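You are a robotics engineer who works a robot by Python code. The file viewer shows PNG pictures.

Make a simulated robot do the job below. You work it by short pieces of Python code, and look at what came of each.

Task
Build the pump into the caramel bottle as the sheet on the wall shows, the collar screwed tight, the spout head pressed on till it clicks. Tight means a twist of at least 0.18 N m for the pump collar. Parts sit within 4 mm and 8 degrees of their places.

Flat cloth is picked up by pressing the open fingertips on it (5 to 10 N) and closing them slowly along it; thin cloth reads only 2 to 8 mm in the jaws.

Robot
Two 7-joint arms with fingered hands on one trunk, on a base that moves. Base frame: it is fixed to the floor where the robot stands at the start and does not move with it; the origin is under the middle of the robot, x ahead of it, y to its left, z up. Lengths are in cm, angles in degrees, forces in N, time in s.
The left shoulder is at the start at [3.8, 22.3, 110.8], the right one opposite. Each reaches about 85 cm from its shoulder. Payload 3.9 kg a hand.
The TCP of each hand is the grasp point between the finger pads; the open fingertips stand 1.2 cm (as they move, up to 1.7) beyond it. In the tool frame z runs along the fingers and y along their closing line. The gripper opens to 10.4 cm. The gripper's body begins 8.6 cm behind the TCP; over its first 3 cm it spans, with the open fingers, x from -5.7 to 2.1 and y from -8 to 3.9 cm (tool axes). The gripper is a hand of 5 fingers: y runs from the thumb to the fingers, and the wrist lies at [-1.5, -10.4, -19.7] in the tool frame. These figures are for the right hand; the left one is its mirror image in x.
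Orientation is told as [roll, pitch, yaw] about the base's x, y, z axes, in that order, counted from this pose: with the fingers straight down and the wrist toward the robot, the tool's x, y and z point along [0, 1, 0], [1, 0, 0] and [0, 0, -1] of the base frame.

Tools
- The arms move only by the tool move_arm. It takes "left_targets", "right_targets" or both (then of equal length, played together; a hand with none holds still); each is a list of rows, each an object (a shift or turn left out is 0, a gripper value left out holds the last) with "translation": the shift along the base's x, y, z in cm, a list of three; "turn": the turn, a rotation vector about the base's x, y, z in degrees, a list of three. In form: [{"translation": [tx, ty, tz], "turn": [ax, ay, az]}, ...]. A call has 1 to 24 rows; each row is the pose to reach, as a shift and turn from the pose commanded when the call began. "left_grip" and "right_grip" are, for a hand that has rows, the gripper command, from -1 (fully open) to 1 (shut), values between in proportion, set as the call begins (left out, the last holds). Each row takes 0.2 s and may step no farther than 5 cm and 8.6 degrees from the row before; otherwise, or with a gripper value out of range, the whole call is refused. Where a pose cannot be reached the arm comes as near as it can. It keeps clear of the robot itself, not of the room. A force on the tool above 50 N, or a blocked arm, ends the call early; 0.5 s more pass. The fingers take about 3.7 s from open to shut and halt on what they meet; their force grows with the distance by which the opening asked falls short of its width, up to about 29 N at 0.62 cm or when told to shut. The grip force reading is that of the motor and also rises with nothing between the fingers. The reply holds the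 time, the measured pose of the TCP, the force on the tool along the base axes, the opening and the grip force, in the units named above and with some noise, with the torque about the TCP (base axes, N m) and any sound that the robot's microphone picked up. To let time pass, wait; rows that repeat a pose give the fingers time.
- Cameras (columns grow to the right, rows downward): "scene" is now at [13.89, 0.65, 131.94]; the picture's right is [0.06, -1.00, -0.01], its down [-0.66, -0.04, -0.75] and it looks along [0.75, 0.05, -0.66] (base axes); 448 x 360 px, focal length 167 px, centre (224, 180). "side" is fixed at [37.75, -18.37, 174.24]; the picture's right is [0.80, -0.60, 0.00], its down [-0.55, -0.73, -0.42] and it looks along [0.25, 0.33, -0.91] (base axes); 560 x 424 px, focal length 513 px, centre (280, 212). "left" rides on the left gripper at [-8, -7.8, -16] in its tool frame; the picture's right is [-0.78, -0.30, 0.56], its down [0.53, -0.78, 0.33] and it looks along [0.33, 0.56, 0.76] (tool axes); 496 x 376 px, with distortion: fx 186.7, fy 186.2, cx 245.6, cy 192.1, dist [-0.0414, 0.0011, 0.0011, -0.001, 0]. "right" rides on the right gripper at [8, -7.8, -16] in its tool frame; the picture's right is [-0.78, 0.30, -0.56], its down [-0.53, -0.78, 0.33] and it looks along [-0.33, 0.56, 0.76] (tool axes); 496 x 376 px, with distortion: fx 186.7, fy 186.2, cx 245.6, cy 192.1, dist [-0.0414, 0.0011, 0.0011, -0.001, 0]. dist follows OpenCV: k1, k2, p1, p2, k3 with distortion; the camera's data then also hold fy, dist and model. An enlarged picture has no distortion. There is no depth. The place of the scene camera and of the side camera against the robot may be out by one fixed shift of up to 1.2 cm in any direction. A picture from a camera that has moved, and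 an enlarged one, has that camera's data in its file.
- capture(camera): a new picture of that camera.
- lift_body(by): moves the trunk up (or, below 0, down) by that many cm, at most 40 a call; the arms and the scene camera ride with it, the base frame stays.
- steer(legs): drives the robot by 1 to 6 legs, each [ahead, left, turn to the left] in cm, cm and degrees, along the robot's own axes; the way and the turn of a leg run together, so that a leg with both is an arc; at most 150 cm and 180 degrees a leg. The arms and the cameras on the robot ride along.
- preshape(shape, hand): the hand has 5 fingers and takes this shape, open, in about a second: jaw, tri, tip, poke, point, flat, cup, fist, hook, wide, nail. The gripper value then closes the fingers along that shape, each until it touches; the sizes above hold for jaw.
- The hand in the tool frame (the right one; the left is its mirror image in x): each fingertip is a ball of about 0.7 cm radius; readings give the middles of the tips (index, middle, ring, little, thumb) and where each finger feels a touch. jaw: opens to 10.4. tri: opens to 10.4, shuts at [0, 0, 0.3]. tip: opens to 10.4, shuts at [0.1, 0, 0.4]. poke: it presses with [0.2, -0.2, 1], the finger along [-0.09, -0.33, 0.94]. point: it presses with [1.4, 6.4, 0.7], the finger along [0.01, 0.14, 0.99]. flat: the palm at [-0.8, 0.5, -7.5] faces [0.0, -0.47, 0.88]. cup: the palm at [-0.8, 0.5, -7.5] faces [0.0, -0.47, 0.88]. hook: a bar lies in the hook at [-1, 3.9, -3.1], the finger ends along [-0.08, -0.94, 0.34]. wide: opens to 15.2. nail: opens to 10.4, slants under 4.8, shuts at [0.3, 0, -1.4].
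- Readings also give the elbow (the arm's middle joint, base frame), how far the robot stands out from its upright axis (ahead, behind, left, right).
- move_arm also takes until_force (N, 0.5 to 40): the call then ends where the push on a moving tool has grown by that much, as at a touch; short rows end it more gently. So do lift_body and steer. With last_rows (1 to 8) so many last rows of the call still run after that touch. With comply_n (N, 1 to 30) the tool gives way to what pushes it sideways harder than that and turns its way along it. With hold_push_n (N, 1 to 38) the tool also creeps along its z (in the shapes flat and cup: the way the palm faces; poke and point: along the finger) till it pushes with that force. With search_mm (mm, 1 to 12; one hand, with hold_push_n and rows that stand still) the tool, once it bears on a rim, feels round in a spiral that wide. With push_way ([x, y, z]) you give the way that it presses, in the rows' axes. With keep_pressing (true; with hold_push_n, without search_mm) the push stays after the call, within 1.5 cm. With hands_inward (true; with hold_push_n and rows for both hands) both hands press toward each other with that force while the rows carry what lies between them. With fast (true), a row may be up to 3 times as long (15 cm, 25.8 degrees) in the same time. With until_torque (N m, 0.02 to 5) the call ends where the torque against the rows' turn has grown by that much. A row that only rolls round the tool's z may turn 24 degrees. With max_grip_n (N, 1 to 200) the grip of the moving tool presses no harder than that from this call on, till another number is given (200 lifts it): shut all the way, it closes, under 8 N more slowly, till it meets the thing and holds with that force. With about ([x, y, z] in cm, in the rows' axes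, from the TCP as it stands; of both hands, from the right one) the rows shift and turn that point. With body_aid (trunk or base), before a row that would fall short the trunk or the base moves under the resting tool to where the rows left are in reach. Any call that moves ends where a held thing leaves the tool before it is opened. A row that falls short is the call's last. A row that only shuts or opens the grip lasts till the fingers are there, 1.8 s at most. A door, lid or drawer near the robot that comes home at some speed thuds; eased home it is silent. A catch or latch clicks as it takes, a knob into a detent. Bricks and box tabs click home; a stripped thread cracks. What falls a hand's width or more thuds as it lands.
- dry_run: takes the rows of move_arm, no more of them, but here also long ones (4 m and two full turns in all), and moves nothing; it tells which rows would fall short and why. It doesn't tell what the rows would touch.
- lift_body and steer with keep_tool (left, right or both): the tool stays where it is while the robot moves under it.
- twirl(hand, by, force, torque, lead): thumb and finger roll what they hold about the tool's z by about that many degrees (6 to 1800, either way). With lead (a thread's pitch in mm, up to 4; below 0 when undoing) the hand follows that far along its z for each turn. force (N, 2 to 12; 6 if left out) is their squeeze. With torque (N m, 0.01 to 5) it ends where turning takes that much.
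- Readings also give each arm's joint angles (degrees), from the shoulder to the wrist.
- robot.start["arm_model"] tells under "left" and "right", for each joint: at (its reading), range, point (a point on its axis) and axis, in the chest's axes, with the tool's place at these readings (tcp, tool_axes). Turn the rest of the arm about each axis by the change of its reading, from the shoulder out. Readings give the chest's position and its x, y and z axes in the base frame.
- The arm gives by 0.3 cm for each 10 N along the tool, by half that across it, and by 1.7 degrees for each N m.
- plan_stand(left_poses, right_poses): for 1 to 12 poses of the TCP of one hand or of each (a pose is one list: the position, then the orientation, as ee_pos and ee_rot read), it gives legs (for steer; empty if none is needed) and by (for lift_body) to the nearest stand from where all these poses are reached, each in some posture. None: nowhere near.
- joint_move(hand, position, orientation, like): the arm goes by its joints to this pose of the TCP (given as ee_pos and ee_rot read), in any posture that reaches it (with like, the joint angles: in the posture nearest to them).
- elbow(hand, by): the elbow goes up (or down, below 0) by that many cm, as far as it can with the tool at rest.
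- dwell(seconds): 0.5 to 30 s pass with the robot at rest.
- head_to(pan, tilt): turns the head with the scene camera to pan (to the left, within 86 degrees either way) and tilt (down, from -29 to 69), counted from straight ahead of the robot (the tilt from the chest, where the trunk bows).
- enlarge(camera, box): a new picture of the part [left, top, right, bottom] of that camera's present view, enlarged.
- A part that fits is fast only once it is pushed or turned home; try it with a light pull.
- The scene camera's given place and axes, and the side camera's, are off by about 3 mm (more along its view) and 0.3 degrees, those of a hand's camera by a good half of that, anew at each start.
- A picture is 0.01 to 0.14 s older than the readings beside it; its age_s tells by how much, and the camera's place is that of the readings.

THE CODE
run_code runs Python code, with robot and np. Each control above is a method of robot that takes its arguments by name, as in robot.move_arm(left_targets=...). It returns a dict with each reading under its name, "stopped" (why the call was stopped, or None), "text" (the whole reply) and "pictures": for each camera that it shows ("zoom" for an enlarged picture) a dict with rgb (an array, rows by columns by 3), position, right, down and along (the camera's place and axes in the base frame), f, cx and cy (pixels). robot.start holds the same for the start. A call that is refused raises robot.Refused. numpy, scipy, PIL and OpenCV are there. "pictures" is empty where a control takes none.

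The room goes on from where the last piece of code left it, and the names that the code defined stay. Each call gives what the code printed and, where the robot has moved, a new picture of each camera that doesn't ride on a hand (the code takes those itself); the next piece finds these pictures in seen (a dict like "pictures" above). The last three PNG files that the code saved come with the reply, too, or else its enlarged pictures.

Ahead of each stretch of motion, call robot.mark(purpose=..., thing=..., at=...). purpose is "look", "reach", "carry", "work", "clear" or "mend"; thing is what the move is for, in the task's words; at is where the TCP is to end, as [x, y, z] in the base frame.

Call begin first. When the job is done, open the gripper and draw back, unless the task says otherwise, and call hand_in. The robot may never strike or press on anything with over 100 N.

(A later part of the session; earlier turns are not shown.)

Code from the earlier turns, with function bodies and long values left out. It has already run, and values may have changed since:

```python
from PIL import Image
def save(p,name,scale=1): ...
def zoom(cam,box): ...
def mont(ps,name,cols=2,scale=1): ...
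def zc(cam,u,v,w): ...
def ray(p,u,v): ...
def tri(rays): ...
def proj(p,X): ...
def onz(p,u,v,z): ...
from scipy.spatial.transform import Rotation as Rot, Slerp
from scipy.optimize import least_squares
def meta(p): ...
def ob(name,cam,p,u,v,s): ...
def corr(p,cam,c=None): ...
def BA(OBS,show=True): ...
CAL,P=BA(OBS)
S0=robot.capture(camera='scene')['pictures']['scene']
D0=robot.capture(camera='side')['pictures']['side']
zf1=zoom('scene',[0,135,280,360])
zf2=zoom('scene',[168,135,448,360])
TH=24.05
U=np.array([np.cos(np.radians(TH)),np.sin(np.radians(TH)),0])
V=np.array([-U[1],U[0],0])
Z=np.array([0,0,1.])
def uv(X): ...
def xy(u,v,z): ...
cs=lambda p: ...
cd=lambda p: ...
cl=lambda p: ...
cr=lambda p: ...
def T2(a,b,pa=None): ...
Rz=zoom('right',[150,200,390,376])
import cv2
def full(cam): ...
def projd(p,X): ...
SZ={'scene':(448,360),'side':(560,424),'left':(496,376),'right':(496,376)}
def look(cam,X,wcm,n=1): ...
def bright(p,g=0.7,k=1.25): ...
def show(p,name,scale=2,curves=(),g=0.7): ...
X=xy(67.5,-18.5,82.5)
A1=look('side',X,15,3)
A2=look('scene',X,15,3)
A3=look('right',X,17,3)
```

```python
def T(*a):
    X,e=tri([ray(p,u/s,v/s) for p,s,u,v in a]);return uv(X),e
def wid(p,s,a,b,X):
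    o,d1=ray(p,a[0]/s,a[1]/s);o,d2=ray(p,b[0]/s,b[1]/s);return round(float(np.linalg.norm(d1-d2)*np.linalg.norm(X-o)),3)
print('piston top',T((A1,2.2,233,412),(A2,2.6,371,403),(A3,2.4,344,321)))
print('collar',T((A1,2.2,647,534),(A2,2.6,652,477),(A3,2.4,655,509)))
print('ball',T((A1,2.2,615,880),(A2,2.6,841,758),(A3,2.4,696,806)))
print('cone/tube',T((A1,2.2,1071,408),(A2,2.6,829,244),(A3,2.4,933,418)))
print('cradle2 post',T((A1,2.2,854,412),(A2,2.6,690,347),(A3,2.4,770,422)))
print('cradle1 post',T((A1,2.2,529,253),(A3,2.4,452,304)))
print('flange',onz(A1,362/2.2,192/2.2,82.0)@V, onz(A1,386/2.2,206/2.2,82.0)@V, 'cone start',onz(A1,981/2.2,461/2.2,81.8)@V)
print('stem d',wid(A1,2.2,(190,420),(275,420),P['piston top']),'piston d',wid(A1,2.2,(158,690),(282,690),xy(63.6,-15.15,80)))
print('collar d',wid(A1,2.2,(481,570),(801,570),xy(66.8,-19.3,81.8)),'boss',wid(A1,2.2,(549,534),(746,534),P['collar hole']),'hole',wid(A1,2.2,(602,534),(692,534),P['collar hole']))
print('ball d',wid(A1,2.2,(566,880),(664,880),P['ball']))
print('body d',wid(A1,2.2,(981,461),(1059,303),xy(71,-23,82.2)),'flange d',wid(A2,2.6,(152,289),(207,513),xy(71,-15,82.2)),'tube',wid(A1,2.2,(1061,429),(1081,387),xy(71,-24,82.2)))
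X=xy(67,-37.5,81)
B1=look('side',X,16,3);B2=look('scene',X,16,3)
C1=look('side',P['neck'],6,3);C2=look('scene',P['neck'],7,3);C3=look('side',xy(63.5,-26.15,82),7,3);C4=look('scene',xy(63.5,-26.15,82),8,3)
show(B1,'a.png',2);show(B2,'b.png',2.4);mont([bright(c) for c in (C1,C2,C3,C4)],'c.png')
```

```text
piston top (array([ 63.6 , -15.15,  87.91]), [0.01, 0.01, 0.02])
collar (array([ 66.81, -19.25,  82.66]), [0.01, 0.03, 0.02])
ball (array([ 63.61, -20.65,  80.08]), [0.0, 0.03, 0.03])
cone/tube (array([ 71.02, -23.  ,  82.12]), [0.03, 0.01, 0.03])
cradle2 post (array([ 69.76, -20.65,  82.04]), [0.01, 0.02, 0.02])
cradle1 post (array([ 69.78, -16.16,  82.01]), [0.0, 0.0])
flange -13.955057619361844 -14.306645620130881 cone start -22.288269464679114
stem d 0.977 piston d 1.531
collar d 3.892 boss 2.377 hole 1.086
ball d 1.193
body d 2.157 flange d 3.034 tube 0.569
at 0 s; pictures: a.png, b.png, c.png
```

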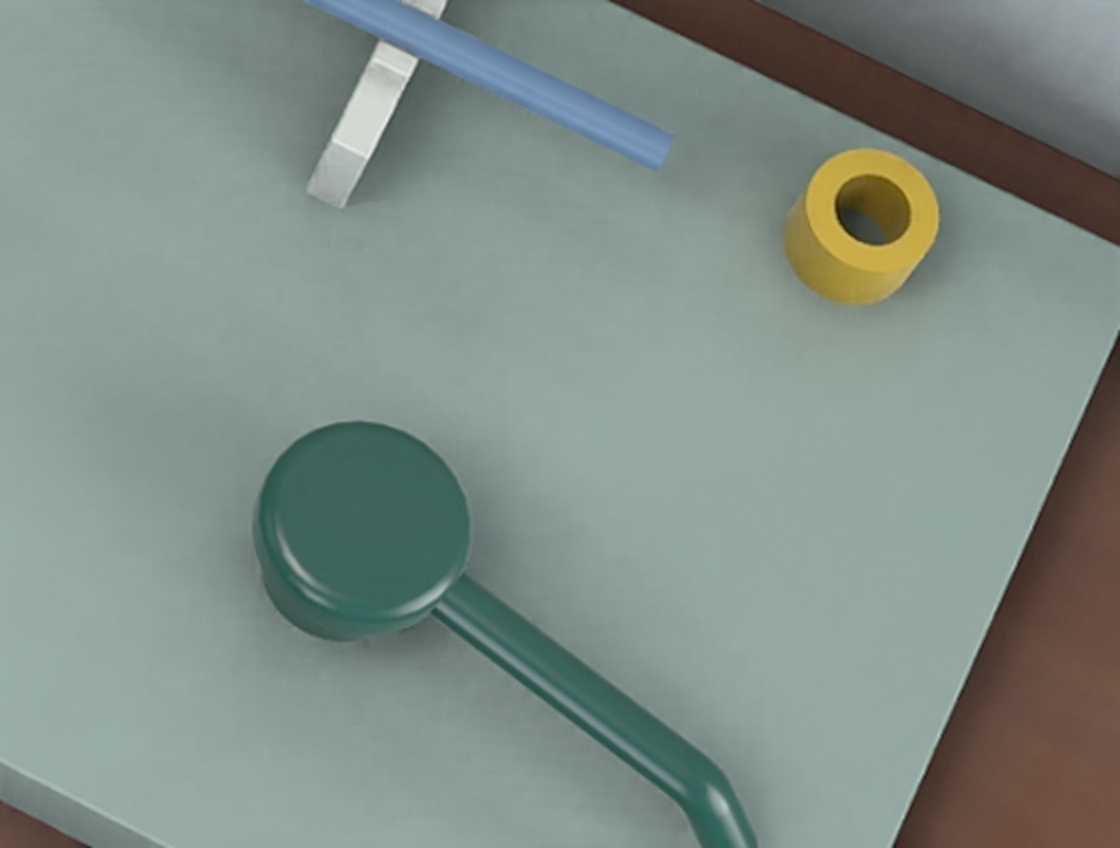

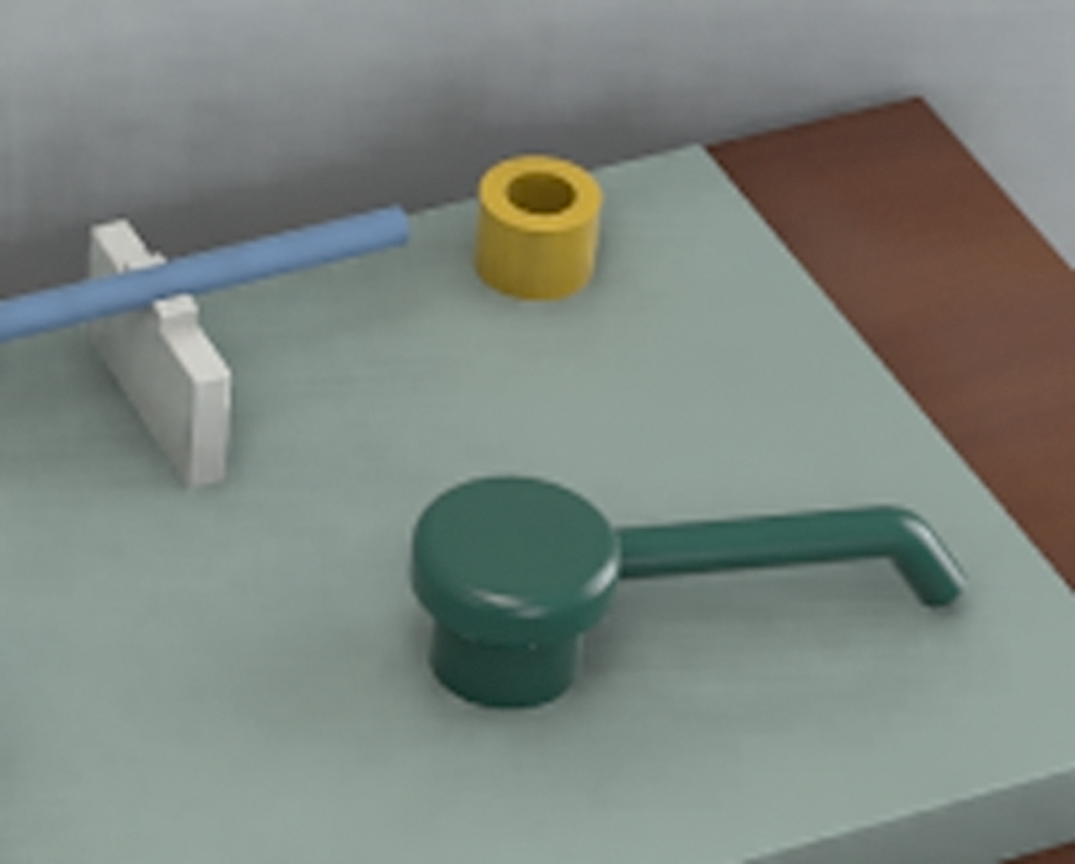

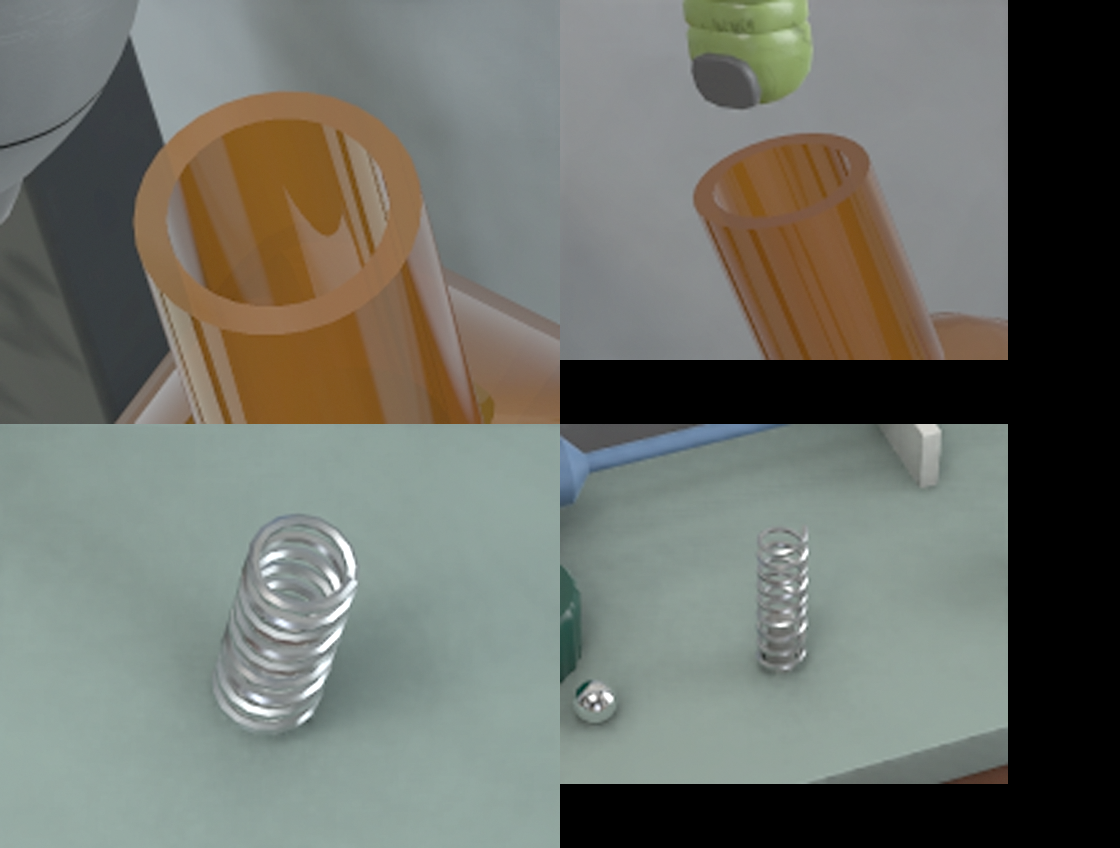

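```python
print('sleeve',T((B1,2,873,209),(B2,2.4,541,192)),'od',wid(B1,2,(806,209),(940,209),P['sleeve']),'id',wid(B1,2,(835,209),(911,209),P['sleeve']))
print('head',T((B1,2,365,517),(B2,2.4,515,540)),'od',wid(B1,2,(258,525),(471,525),P['head']),'hub',wid(B2,2.4,(430,660),(578,660),xy(64,-35.6,79.6)))
print('spout a',T((B1,2,449,593),(B2,2.4,620,554)),'b',T((B1,2,698,784),(B2,2.4,900,530)))
print('tube tip',T((B1,2,667,153),(B2,2.4,405,224)))
print('neck',T((C1,1,279,213),(C2,1,782-560,181)),'od',wid(C1,1,(137,235),(421,191),P['neck']),'id',wid(C1,1,(168,230),(389,196),P['neck']))
print('spring top',T((C3,1,303,563-424),(C4,1,784-560,542-424)),'bot',T((C3,1,268,685-424),(C4,1,782-560,656-424)),'od',wid(C3,1,(232,617-424),(340,645-424),xy(63.5,-26.15,82)))
R_0=np.array([[0,1,0],[1,0,0],[0,0,-1.]]).T
def Rrpy(rpy): return Rot.from_euler('xyz',rpy,degrees=True).as_matrix()@R_0
def rpy(R): return Rot.from_matrix(R@R_0.T).as_euler('xyz',degrees=True)
def rv(ax,deg): return Rot.from_rotvec(np.array(ax,float)/np.linalg.norm(ax)*np.radians(deg)).as_matrix()
AM=robot.start['arm_model']
def fk(h,q):
    m=AM[h];R=np.eye(3);t=np.zeros(3);pts=[]
    for i in range(7):
        p=np.array(m['point'][i]);pts.append(R@p+t)
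        Ri=rv(m['axis'][i],q[i]-m['at'][i])
        t=R@(p-Ri@p)+t;R=R@Ri
    return R@np.array(m['tcp'])+t,R@np.array(m['tool_axes']).T,np.array(pts)
def ik(h,p,R,chest,q0=None,wq=0.002):
    cp,cR=chest;pl=cR.T@(p-cp);Rl=cR.T@R
    rg=np.array(AM[h]['range']);mid=rg.mean(1);hw=(rg[:,1]-rg[:,0])/2
    q0=np.array(AM[h]['at']) if q0 is None else q0
    def f(q):
        a,b,_=fk(h,q)
        return np.r_[a-pl,np.degrees(Rot.from_matrix(b@Rl.T).as_rotvec())*.3,0.05*((q-mid)/hw)**3]
    s=least_squares(f,np.clip(q0,rg[:,0]+.1,rg[:,1]-.1),bounds=(rg[:,0],rg[:,1]),max_nfev=80)
    pts=fk(h,s.x)[2]@cR.T+cp
    return s.x,np.linalg.norm(s.fun[:6]),pts
def chest(u,v,hd,dz=0):
    return xy(u,v,111.13+dz),rv(Z,hd)@np.array(robot.start['chest axes']).T
def RT(yaw,tilt=0): return rv(Z,TH+yaw)@rv([0,1,0],-tilt)@R_0
print(RT(0,15)[:,2],rpy(RT(0,15)))
```

```text
sleeve (array([ 72.22, -40.17,  81.02]), [0.02, 0.02]) od 1.866 id 1.058
head (array([ 64.02, -35.57,  81.91]), [0.01, 0.01]) od 2.934 hub 2.135
spout a (array([ 63.72, -37.1 ,  81.43]), [0.02, 0.02]) b (array([ 62.91, -41.25,  81.25]), [0.01, 0.01])
tube tip (array([ 71.08, -37.18,  82.05]), [0.0, 0.0])
neck (array([ 61.02,   3.6 , 103.48]), [0.01, 0.01]) od 3.049 id 2.373
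spring top (array([ 63.6 , -26.15,  84.23]), [0.02, 0.02]) bot (array([ 63.67, -26.17,  79.86]), [0.01, 0.01]) od 1.383
[ 0.24  0.11 -0.97] [  0.   -15.    24.05]
at 0 s; pictures: none, as the robot has not moved
```

```python
def RH(yaw): # right hand horizontal, x up; yaw 0: z along +V
    return rv(Z,yaw)@np.array([Z,U,V]).T
poses={'left':[('ball',xy(63.6,-20.65,80.5),RT(-40)),('spring',xy(63.6,-26.15,84),RT(-40)),('piston',xy(63.6,-15.15,87.5),RT(-40)),('collar',xy(66.8,-19.25,81.5),RT(-40)),('sleeve',xy(72.2,-40.2,80.8),RT(-60)),('head',xy(64,-35.6,81.8),RT(-11)),('b104',xy(61,3.6,104),RT(-40)),('b115',xy(61,3.6,115),RT(-40)),('bhead',xy(61,3.6,116),RT(-90))],
'right':[('body',xy(71,-17.5,82.4),RT(0)),('hi0',xy(61,3.6,127),RH(0)),('lo0',xy(61,3.6,105),RH(0)),('hi-30',xy(61,3.6,127),RH(-30)),('lo-30',xy(61,3.6,105),RH(-30)),('sleeve',xy(72.2,-40.2,80.8),RT(0,15)),('head',xy(64,-35.6,81.8),RT(40)),('b113',xy(61,3.6,114),RT(30,15)),('b113s',xy(61,3.6,114),RT(30,0))]}
for st in [(12,-14,24,5),(18,-14,20,5),(18,-14,12,5),(20,-16,24,10)]:
    print('stand',st);ch=chest(*st)
    for h in poses:
        for n,p,R in poses[h]:
            q,e,pts_=ik(h,p,R,ch,np.array([60,30,-40,80,50,-60,40.]))
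            print(' ',h,n,q.round(0),round(e,2),'elb',uv(pts_[3]).round(0))
print(robot.plan_stand(left_poses=[list(p)+list(rpy(R)) for n,p,R in poses['left']],right_poses=[list(p)+list(rpy(R)) for n,p,R in poses['right'][:5]])['text'])
```

```text
stand (12, -14, 24, 5)
  left ball [ 63.  14. -73.  87.  40. -62.  31.] 0.0 elb [43. 14. 99.]
  left spring [ 73.   7. -82.  82.  45. -62.  39.] 0.0 elb [ 46.  10. 103.]
  left piston [ 70.  24. -72.  98.  50. -67.  31.] 0.0 elb [ 44.  20. 103.]
  left collar [ 65.  14. -72.  82.  45. -60.  25.] 0.0 elb [ 44.  14. 100.]
  left sleeve [ 77. -23. -90.  24.  85. -34. -15.] 3.26 elb [ 44.  -6. 107.]
  left head [ 73. -18. -87.  56.  32. -71.  70.] 0.0 elb [ 44.  -4. 104.]
  left b104 [ 92.  56. -70. 111.  84. -71.  16.] 0.0 elb [ 36.  34. 115.]
  left b115 [ 92.  45. -48. 102.  86. -93.  14.] 0.0 elb [ 40.  30. 116.]
  left bhead [108.  43. -73.  79. 123. -91. -44.] 0.0 elb [ 40.  29. 122.]
  right body [ 65.  17. -70.  83.  28. -77.  62.] 0.0 elb [ 44. -44. 100.]
  right hi0 [ 74.   6. -47. 105.  33. -52. 120.] 0.0 elb [ 47. -38. 105.]
  right lo0 [ 41.   7. -49. 104.  22. -30. 102.] 0.0 elb [ 36. -39.  90.]
  right hi-30 [ 76.  -7. -55. 110.  -5. -85. 139.] 0.0 elb [ 47. -31. 106.]
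  right lo-30 [ 33.  -5. -56. 108. -36. -55. 135.] 0.0 elb [ 32. -32.  87.]
  right sleeve [ 43.  45. -49.  95.  19. -52.  49.] 0.0 elb [ 32. -58.  97.]
  right head [ 53.  52. -57.  99.  66. -54.  -1.] 0.0 elb [ 32. -61. 102.]
  right b113 [115.   2. -85.  90.  63. -70.  66.] 0.0 elb [ 47. -35. 127.]
  right b113s [118.  -4. -86.  73.  83. -75.  52.] 0.0 elb [ 46. -32. 128.]
stand (18, -14, 20, 5)
  left ball [ 56.  21. -71. 104.  32. -70.  39.] 0.0 elb [48. 16. 96.]
  left spring [ 69.  14. -81.  99.  37. -70.  49.] 0.0 elb [ 53.  12. 102.]
  left piston [ 64.  31. -70. 114.  43. -74.  40.] 0.0 elb [ 49.  22. 101.]
  left collar [ 61.  23. -73. 100.  37. -66.  37.] 0.0 elb [50. 17. 99.]
  left sleeve [ 75. -17. -82.  37.  68. -46.  -2.] 0.0 elb [ 51.  -6. 105.]
  left head [ 73. -10. -90.  75.  30. -82.  82.] 0.0 elb [ 52.  -2. 103.]
  left b104 [ 93.  69. -71. 127.  85. -70.  24.] 0.0 elb [ 39.  37. 116.]
  left b115 [ 99.  60. -55. 118.  95. -89.  24.] 0.0 elb [ 43.  34. 118.]
  left bhead [101.  55. -60.  98. 122. -93. -32.] 0.0 elb [ 45.  32. 119.]
  right body [ 66.  17. -76.  94.  27. -81.  69.] 0.0 elb [ 47. -46. 100.]
  right hi0 [ 74.   2. -50. 114.  28. -58. 127.] 0.0 elb [ 51. -39. 105.]
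  right lo0 [ 36.   5. -53. 112.  14. -35. 106.] 0.0 elb [ 38. -39.  88.]
  right hi-30 [ 78. -11. -60. 116.  -5. -93. 143.] 0.0 elb [ 51. -31. 107.]
  right lo-30 [ 28.  -7. -63. 114. -40. -59. 134.] 0.0 elb [ 34. -32.  86.]
  right sleeve [ 39.  46. -50. 105.  16. -55.  52.] 0.0 elb [ 33. -60.  97.]
  right head [ 52.  54. -61. 109.  62. -53.   5.] 0.0 elb [ 34. -63. 102.]
  right b113 [120.  -2. -85.  97.  65. -72.  75.] 0.0 elb [ 50. -36. 129.]
  right b113s [122.  -7. -85.  82.  85. -75.  60.] 0.0 elb [ 49. -33. 130.]
stand (18, -14, 12, 5)
  left ball [ 52.  30. -67. 110.  29. -73.  44.] 0.0 elb [51. 17. 96.]
  left spring [ 65.  22. -77. 106.  34. -74.  53.] 0.0 elb [ 55.  12. 101.]
  left piston [ 65.  42. -71. 121.  42. -73.  48.] 0.0 elb [ 52.  22. 103.]
  left collar [ 55.  31. -66. 107.  34. -70.  39.] 0.0 elb [51. 18. 97.]
  left sleeve [ 73.  -4. -79.  53.  59. -49.  10.] 0.0 elb [ 55.  -3. 104.]
  left head [ 75.  -1. -92.  83.  33. -84.  89.] 0.0 elb [ 56.  -2. 104.]
  left b104 [ 87.  81. -63. 133.  87. -71.  25.] 0.0 elb [ 40.  37. 116.]
  left b115 [105.  73. -60. 123.  99. -87.  25.] 0.0 elb [ 43.  35. 119.]
  left bhead [105.  68. -64. 104. 125. -91. -30.] 0.0 elb [ 46.  33. 119.]
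  right body [ 73.   8. -86.  86.  33. -74.  70.] 0.0 elb [ 46. -46. 103.]
  right hi0 [ 79.  -2. -56. 108.  31. -50. 129.] 0.0 elb [ 49. -40. 107.]
  right lo0 [ 42.   1. -60. 106.  18. -31. 107.] 0.0 elb [ 37. -40.  90.]
  right hi-30 [ 83. -15. -64. 111.  -0. -88. 148.] 0.0 elb [ 49. -33. 110.]
  right lo-30 [ 30. -11. -68. 109. -37. -56. 135.] 0.0 elb [ 32. -32.  87.]
  right sleeve [ 46.  36. -55.  98.  18. -54.  46.] 0.0 elb [ 32. -58.  96.]
  right head [ 53.  41. -59. 102.  62. -59.  -2.] 0.0 elb [ 32. -61.  99.]
  right b113 [121.  -9. -85.  92.  67. -67.  70.] 0.0 elb [ 47. -36. 129.]
  right b113s [123. -15. -85.  76.  87. -71.  54.] 0.0 elb [ 46. -32. 131.]
stand (20, -16, 24, 10)
  left ball [ 49.  20. -72. 101.  26. -65.  36.] 0.0 elb [46. 16. 98.]
  left spring [ 61.  12. -82.  98.  31. -67.  46.] 0.0 elb [ 51.  11. 103.]
  left piston [ 55.  30. -69. 113.  37. -71.  35.] 0.0 elb [ 47.  21. 102.]
  left collar [ 52.  21. -71.  98.  32. -63.  32.] 0.0 elb [ 47.  16. 100.]
  left sleeve [ 68. -20. -83.  36.  64. -42.  -4.] 0.0 elb [ 51.  -7. 107.]
  left head [ 61. -11. -88.  75.  19. -80.  78.] 0.0 elb [ 50.  -2. 103.]
  left b104 [ 78.  68. -63. 129.  79. -67.  21.] 0.0 elb [ 37.  36. 117.]
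  left b115 [ 99.  65. -64. 123.  94. -78.  21.] 0.0 elb [ 39.  35. 122.]
  left bhead [101.  58. -69. 104. 123. -85. -38.] 0.0 elb [ 43.  33. 123.]
  right body [ 55.  18. -73.  95.  18. -82.  70.] 0.0 elb [ 48. -47. 101.]
  right hi0 [ 63.   2. -51. 120.  17. -61. 125.] 0.0 elb [ 52. -38. 104.]
  right lo0 [ 26.   5. -52. 111.   7. -30. 103.] 0.0 elb [ 36. -40.  91.]
  right hi-30 [ 64. -14. -63. 119. -20. -94. 137.] 0.0 elb [ 51. -29. 105.]
  right lo-30 [ 18.  -6. -63. 111. -53. -53. 139.] 0.0 elb [ 32. -33.  89.]
  right sleeve [ 28.  47. -46. 107.   6. -53.  58.] 0.0 elb [ 34. -61.  99.]
  right head [ 38.  56. -56. 112.  51. -49.  10.] 0.0 elb [ 35. -65. 105.]
  right b113 [116.  -2. -89. 103.  58. -75.  84.] 0.0 elb [ 54. -35. 132.]
  right b113s [118.  -6. -89.  90.  78. -75.  70.] 0.0 elb [ 54. -33. 133.]
legs: [[30.0, 0.0, 0.0], [0.0, 0.0, 15.0]]
by: 0.0
at 0 s; pictures: scene, side
```

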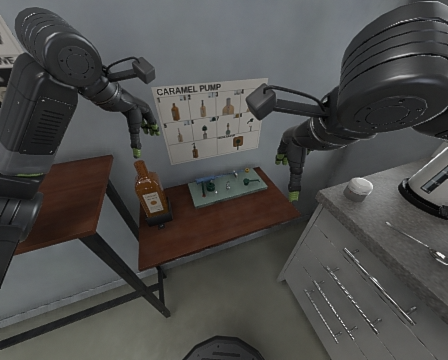

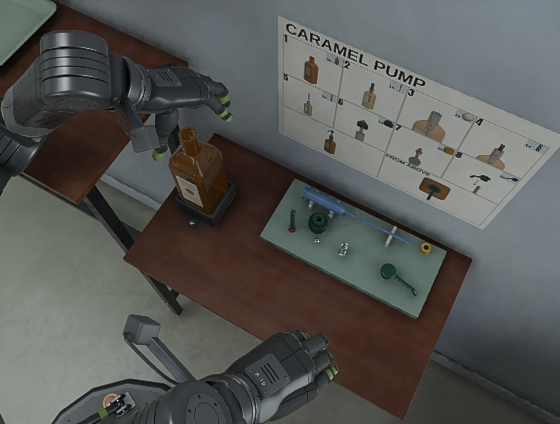

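```python
ST=dict(robot.start)
def upd(r,pr=True,h='right'):
    ST.update({k:v for k,v in r.items() if k!='pictures'})
    if pr:
        R=Rrpy(r[h+'_ee_rot'])
        F=np.array(r[h+'_contact_force'])
        print('t',r['time_s'],'stop',r['stopped'],'| uvz',uv(r[h+'_ee_pos']),'rpy',np.array(r[h+'_ee_rot'])-[0,0,TH],'F',uv(F),'M',uv(r[h+'_moment']),'gap',r[h+'_finger_gap'],'grip',r[h+'_grip_force'],'elb',uv(r[h+'_elbow']).round(0),'q',np.round(r[h+'_joint angles']))
        ex={k:v for k,v in r.items() if k not in robot.start}
        if ex: print('   ',ex)
    return r
def pose(h='right'): return np.array(ST[h+'_ee_pos'],float),Rrpy(ST[h+'_ee_rot'])
def rows_from(ps,Rs,h='right',base=None):
    p0,R0=pose(h) if base is None else base
    return [{'translation':(p-p0).tolist(),'turn':np.degrees(Rot.from_matrix(R@R0.T).as_rotvec()).tolist()} for p,R in zip(ps,Rs)]
def ease(n):
    t=np.arange(1,n+1)/n
    return 0.25*t+0.75*(3*t**2-2*t**3)
def bez(cps,s):
    c=np.array(cps,float)
    while len(c)>1: c=c[:-1]*(1-s)+c[1:]*s
    return c[0]
def path(p1,R1=None,via=(),n=None,h='right',rs=(0,1),start=None,v=3.2):
    p0,R0=pose(h) if start is None else start
    R1=R0 if R1 is None else R1
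    w=Rot.from_matrix(R1@R0.T).as_rotvec()
    for m in ([n] if n else range(3,60)):
        s=ease(m)
        ps=[bez([p0,*via,p1],t) for t in s]
        Rs=[Rot.from_rotvec(w*np.clip((t-rs[0])/(rs[1]-rs[0]),0,1)).as_matrix()@R0 for t in s]
        dp=np.linalg.norm(np.diff([p0]+ps,axis=0),axis=1).max()
        da=max(np.degrees(Rot.from_matrix(a@b.T).magnitude()) for a,b in zip(Rs,[R0]+Rs[:-1]))
        if dp<=v and da<=7.8: break
    return ps,Rs
def g_of(gap): return float(np.clip(1-2*gap/10.4,-1,1))
robot.mark(purpose='reach',thing='pump body',at=xy(71,-17.5,82.5).tolist())
upd(robot.lift_body(by=12))
print(ST['chest position'],ST['chest axes'],ST['left_ee_pos'],ST['left_ee_rot'])
pl,Rl=pose('left')
rowsL=rows_from(*path(pl+[-16,7,-8],h='left'),h='left')
print(robot.dry_run(left_targets=rowsL)['text'])
upd(robot.move_arm(left_targets=rowsL),h='left')
r=upd(robot.preshape(shape='tip',hand='right'))
print(r['text'])
```

```text
t 2.0 stop None | uvz [ 34.23 -27.33 121.72] rpy [  0.    -0.1  -24.05] F [-0.03 -0.31  0.  ] M [-0.   -0.01  0.02] gap 10.38 grip 0.0 elb [ 10. -48. 128.] q [  98.   35.  -62.  116.   72. -109.   73.]
[-2.46, -0.02, 123.34] [[0.9999, 0.0, -0.0102], [0.0, 1.0, -0.0003], [0.0102, 0.0003, 0.9999]] [53.12, 22.91, 123.01] [0.0, -0.1, 0.1]
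every row is in reach
left fingertips at the last pose, as now bent (base frame): [[42.8, 29.4, 114.9], [42.9, 31.1, 114.8], [43.0, 32.8, 115.2], [42.7, 34.3, 117.1], [31.1, 30.0, 115.0]]
t 5.0 stop None | uvz [ 46.07  12.13 115.21] rpy [ -0.1    0.   -23.95] F [0.5  0.87 0.4 ] M [ 0.02  0.04 -0.01] gap 10.35 grip 0.0 elb [ 32.  44. 121.] q [ 69.  74. -39. 132.  76. -94.  51.]
    {"left joints allow a turn about the tool's z of": [210.0, -130.0]}
t 5.9 stop None | uvz [ 34.12 -27.29 121.8 ] rpy [ -0.1   -0.2  -24.15] F [0.56 0.52 1.1 ] M [ 0.02 -0.01  0.02] gap 10.32 grip 0.1 elb [ 10. -48. 128.] q [  98.   35.  -62.  116.   72. -109.   73.]
time_s: 5.9
left_ee_pos: [37.13, 29.84, 115.22]
left_ee_rot: [0.0, 0.0, 0.1]
left_contact_force: [0.5, 0.6, 0.6]
left_moment: [-0.01, -0.01, 0.01]
left_finger_gap: 10.35
left_grip_force: 0.1
left_shape: jaw
left_fingertips: [[-0.61, 5.8, 0.32], [1.13, 5.92, 0.4], [2.82, 6.04, 0.04], [4.27, 5.69, -1.87], [-0.06, -5.91, 0.26]]
left_joint angles: [69.3, 74.2, -39.0, 132.0, 75.9, -94.4, 50.7]
left_elbow: [11.16, 53.64, 121.05]
right_ee_pos: [42.28, -11.02, 121.8]
right_ee_rot: [-0.1, -0.2, -0.1]
right_contact_force: [0.3, 0.7, 1.1]
right_moment: [0.02, 0.0, 0.02]
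right_finger_gap: 10.32
right_grip_force: 0.1
right_shape: tip
right_fingertips: [[0.02, 5.83, 0.29], [-0.78, -0.32, -4.64], [-2.57, -0.69, -5.16], [-3.73, -0.9, -5.57], [0.0, -5.93, 0.24]]
right_joint angles: [98.2, 34.6, -62.1, 116.1, 72.0, -108.8, 72.6]
right_elbow: [28.7, -39.25, 128.07]
trunk travel left (down, up): [-34.7, 4.4]
robot x, y, heading: [0.03, 0.14, 0.1]
stands out: [48.9, 33.7, 61.1, 46.8]
chest position: [-2.7, 0.13, 123.22]
chest axes: [[1.0, 0.0, -0.0091], [0.0, 1.0, -0.0009], [0.0091, 0.0009, 1.0]]
head pan, tilt: [3.6, 35.6]
at 6 s; pictures: scene, side
```

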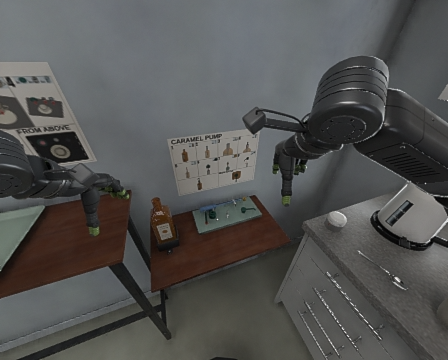

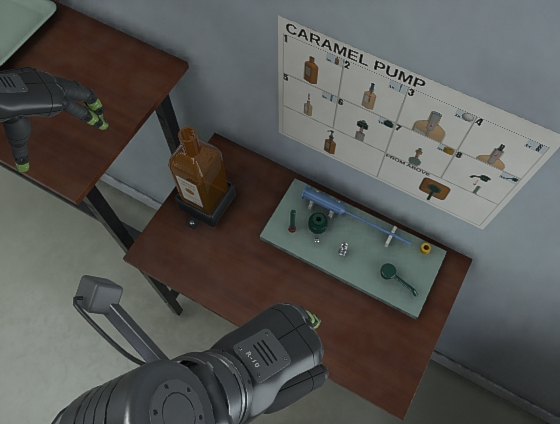

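```python
r=upd(robot.steer(legs=[[17.0,-2.7,24.0]]))
print(r['robot x, y, heading'],r['chest position'],uv(r['left_ee_pos']),r['stands out'])
X=xy(67.5,-18.5,82.5)
A2=look('scene',X,18,2);A3=look('right',X,20,2)
cur=[xy(63.6,-15.15,87.91),xy(66.81,-19.25,82.66),xy(63.61,-20.65,80.08),xy(71.02,-23,82.12)]
mont([show(A2,None,1.5,cur),show(A3,None,1.5,cur)],'a.png')
save(full('left'),'b.png',1.5)
```

```text
t 8.0 stop None | uvz [ 58.2  -17.23 121.79] rpy [-0.2  -0.1  -0.05] F [ 0.1  -1.25  0.2 ] M [ 0.02 -0.01  0.02] gap 10.4 grip 0.1 elb [ 44. -46. 128.] q [  98.   35.  -62.  116.   72. -109.   72.]
[16.83, 0.86, 23.9] [14.58, -0.07, 123.33] [ 53.23  23.72 115.21] [49.1, 33.6, 61.1, 46.8]
at 8 s; pictures: scene, side, a.png, b.png
```

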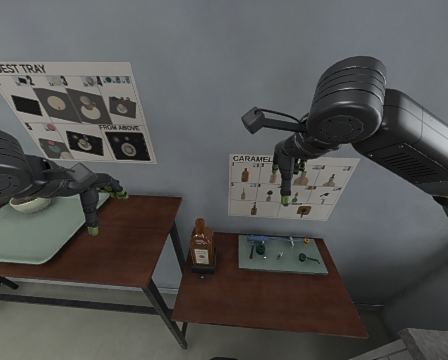

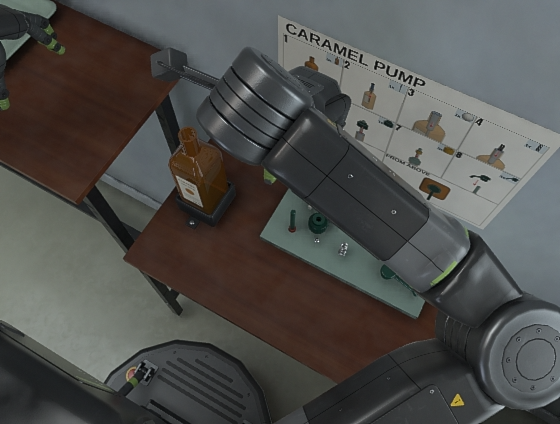

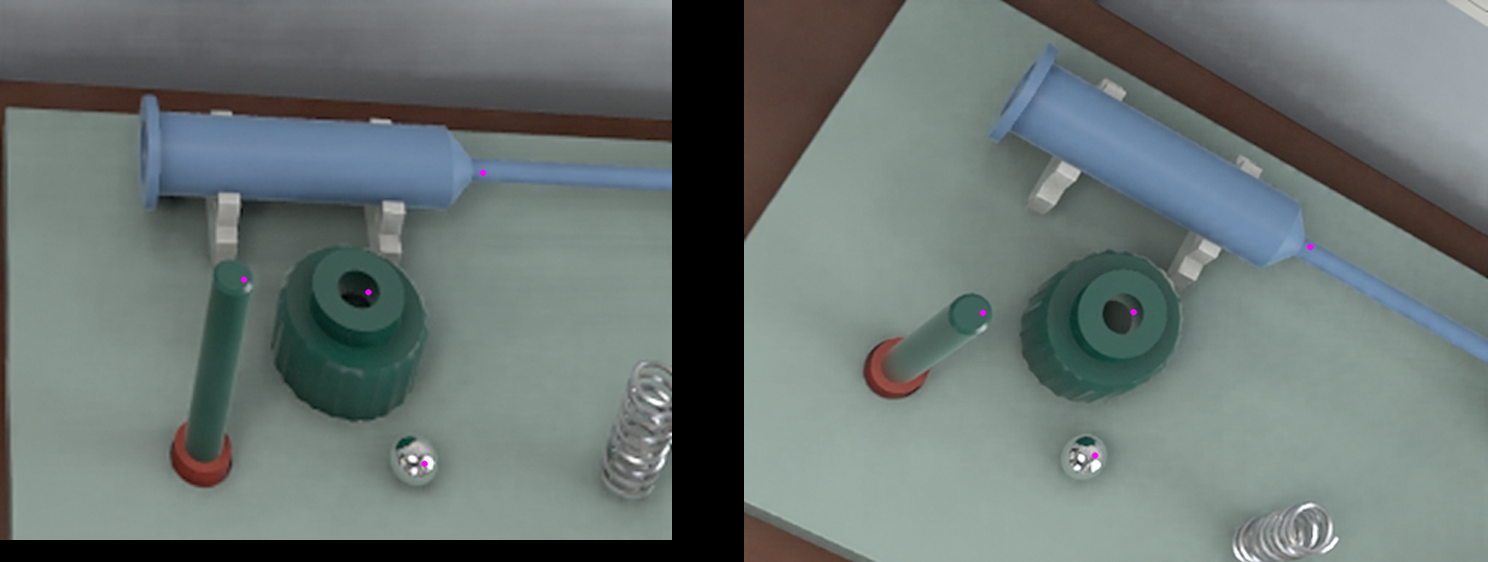

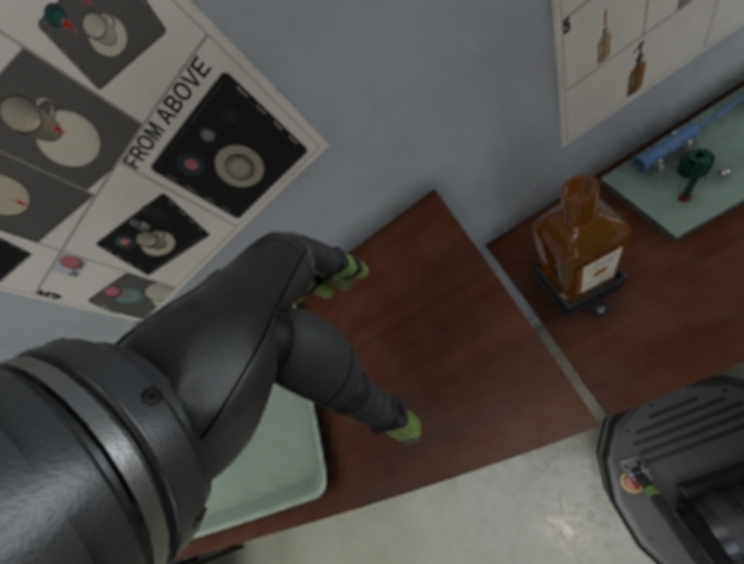

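```python
def ob2(p,s,d,off=(0,0)):
    for n,(u,v) in d.items(): OBS2.append((n,p['cam'],p['raw'],(u-off[0])/s,(v-off[1])/s))
OBS2=[]
ob2(A2,1.5,{'piston top':(233,277),'collar hole':(358.5,289),'ball':(414.5,461),'cone':(473,171)})
ob2(A3,1.5,{'piston top':(971,313),'collar hole':(1122.5,313.5),'ball':(1084,457),'cone':(1302,247)},(744,0))
Xt=xy(66.5,-27,81)
E1=look('scene',Xt,40,2);E2=look('right',Xt,42,2);E3=look('left',xy(66,-17,82),40,2)
Xb=xy(58,3.7,93)
F1=look('scene',Xb,30,2);F2=look('right',Xb,32,2);F3=look('left',Xb,28,2)
mont([show(E1,None,2.5)[150:750],show(E2,None,2.3)],'a.png',1)
mont([show(F1,None,1.6),show(F2,None,1.6),show(F3,None,1.6),show(E3,None,1.6)],'b.png')
G=[look(c,P['neck'],6,2) for c in ('scene','right','left','side')]
mont([bright(g) for g in G],'c.png')
```

```text
at 8 s; pictures: a.png, b.png, c.png
```

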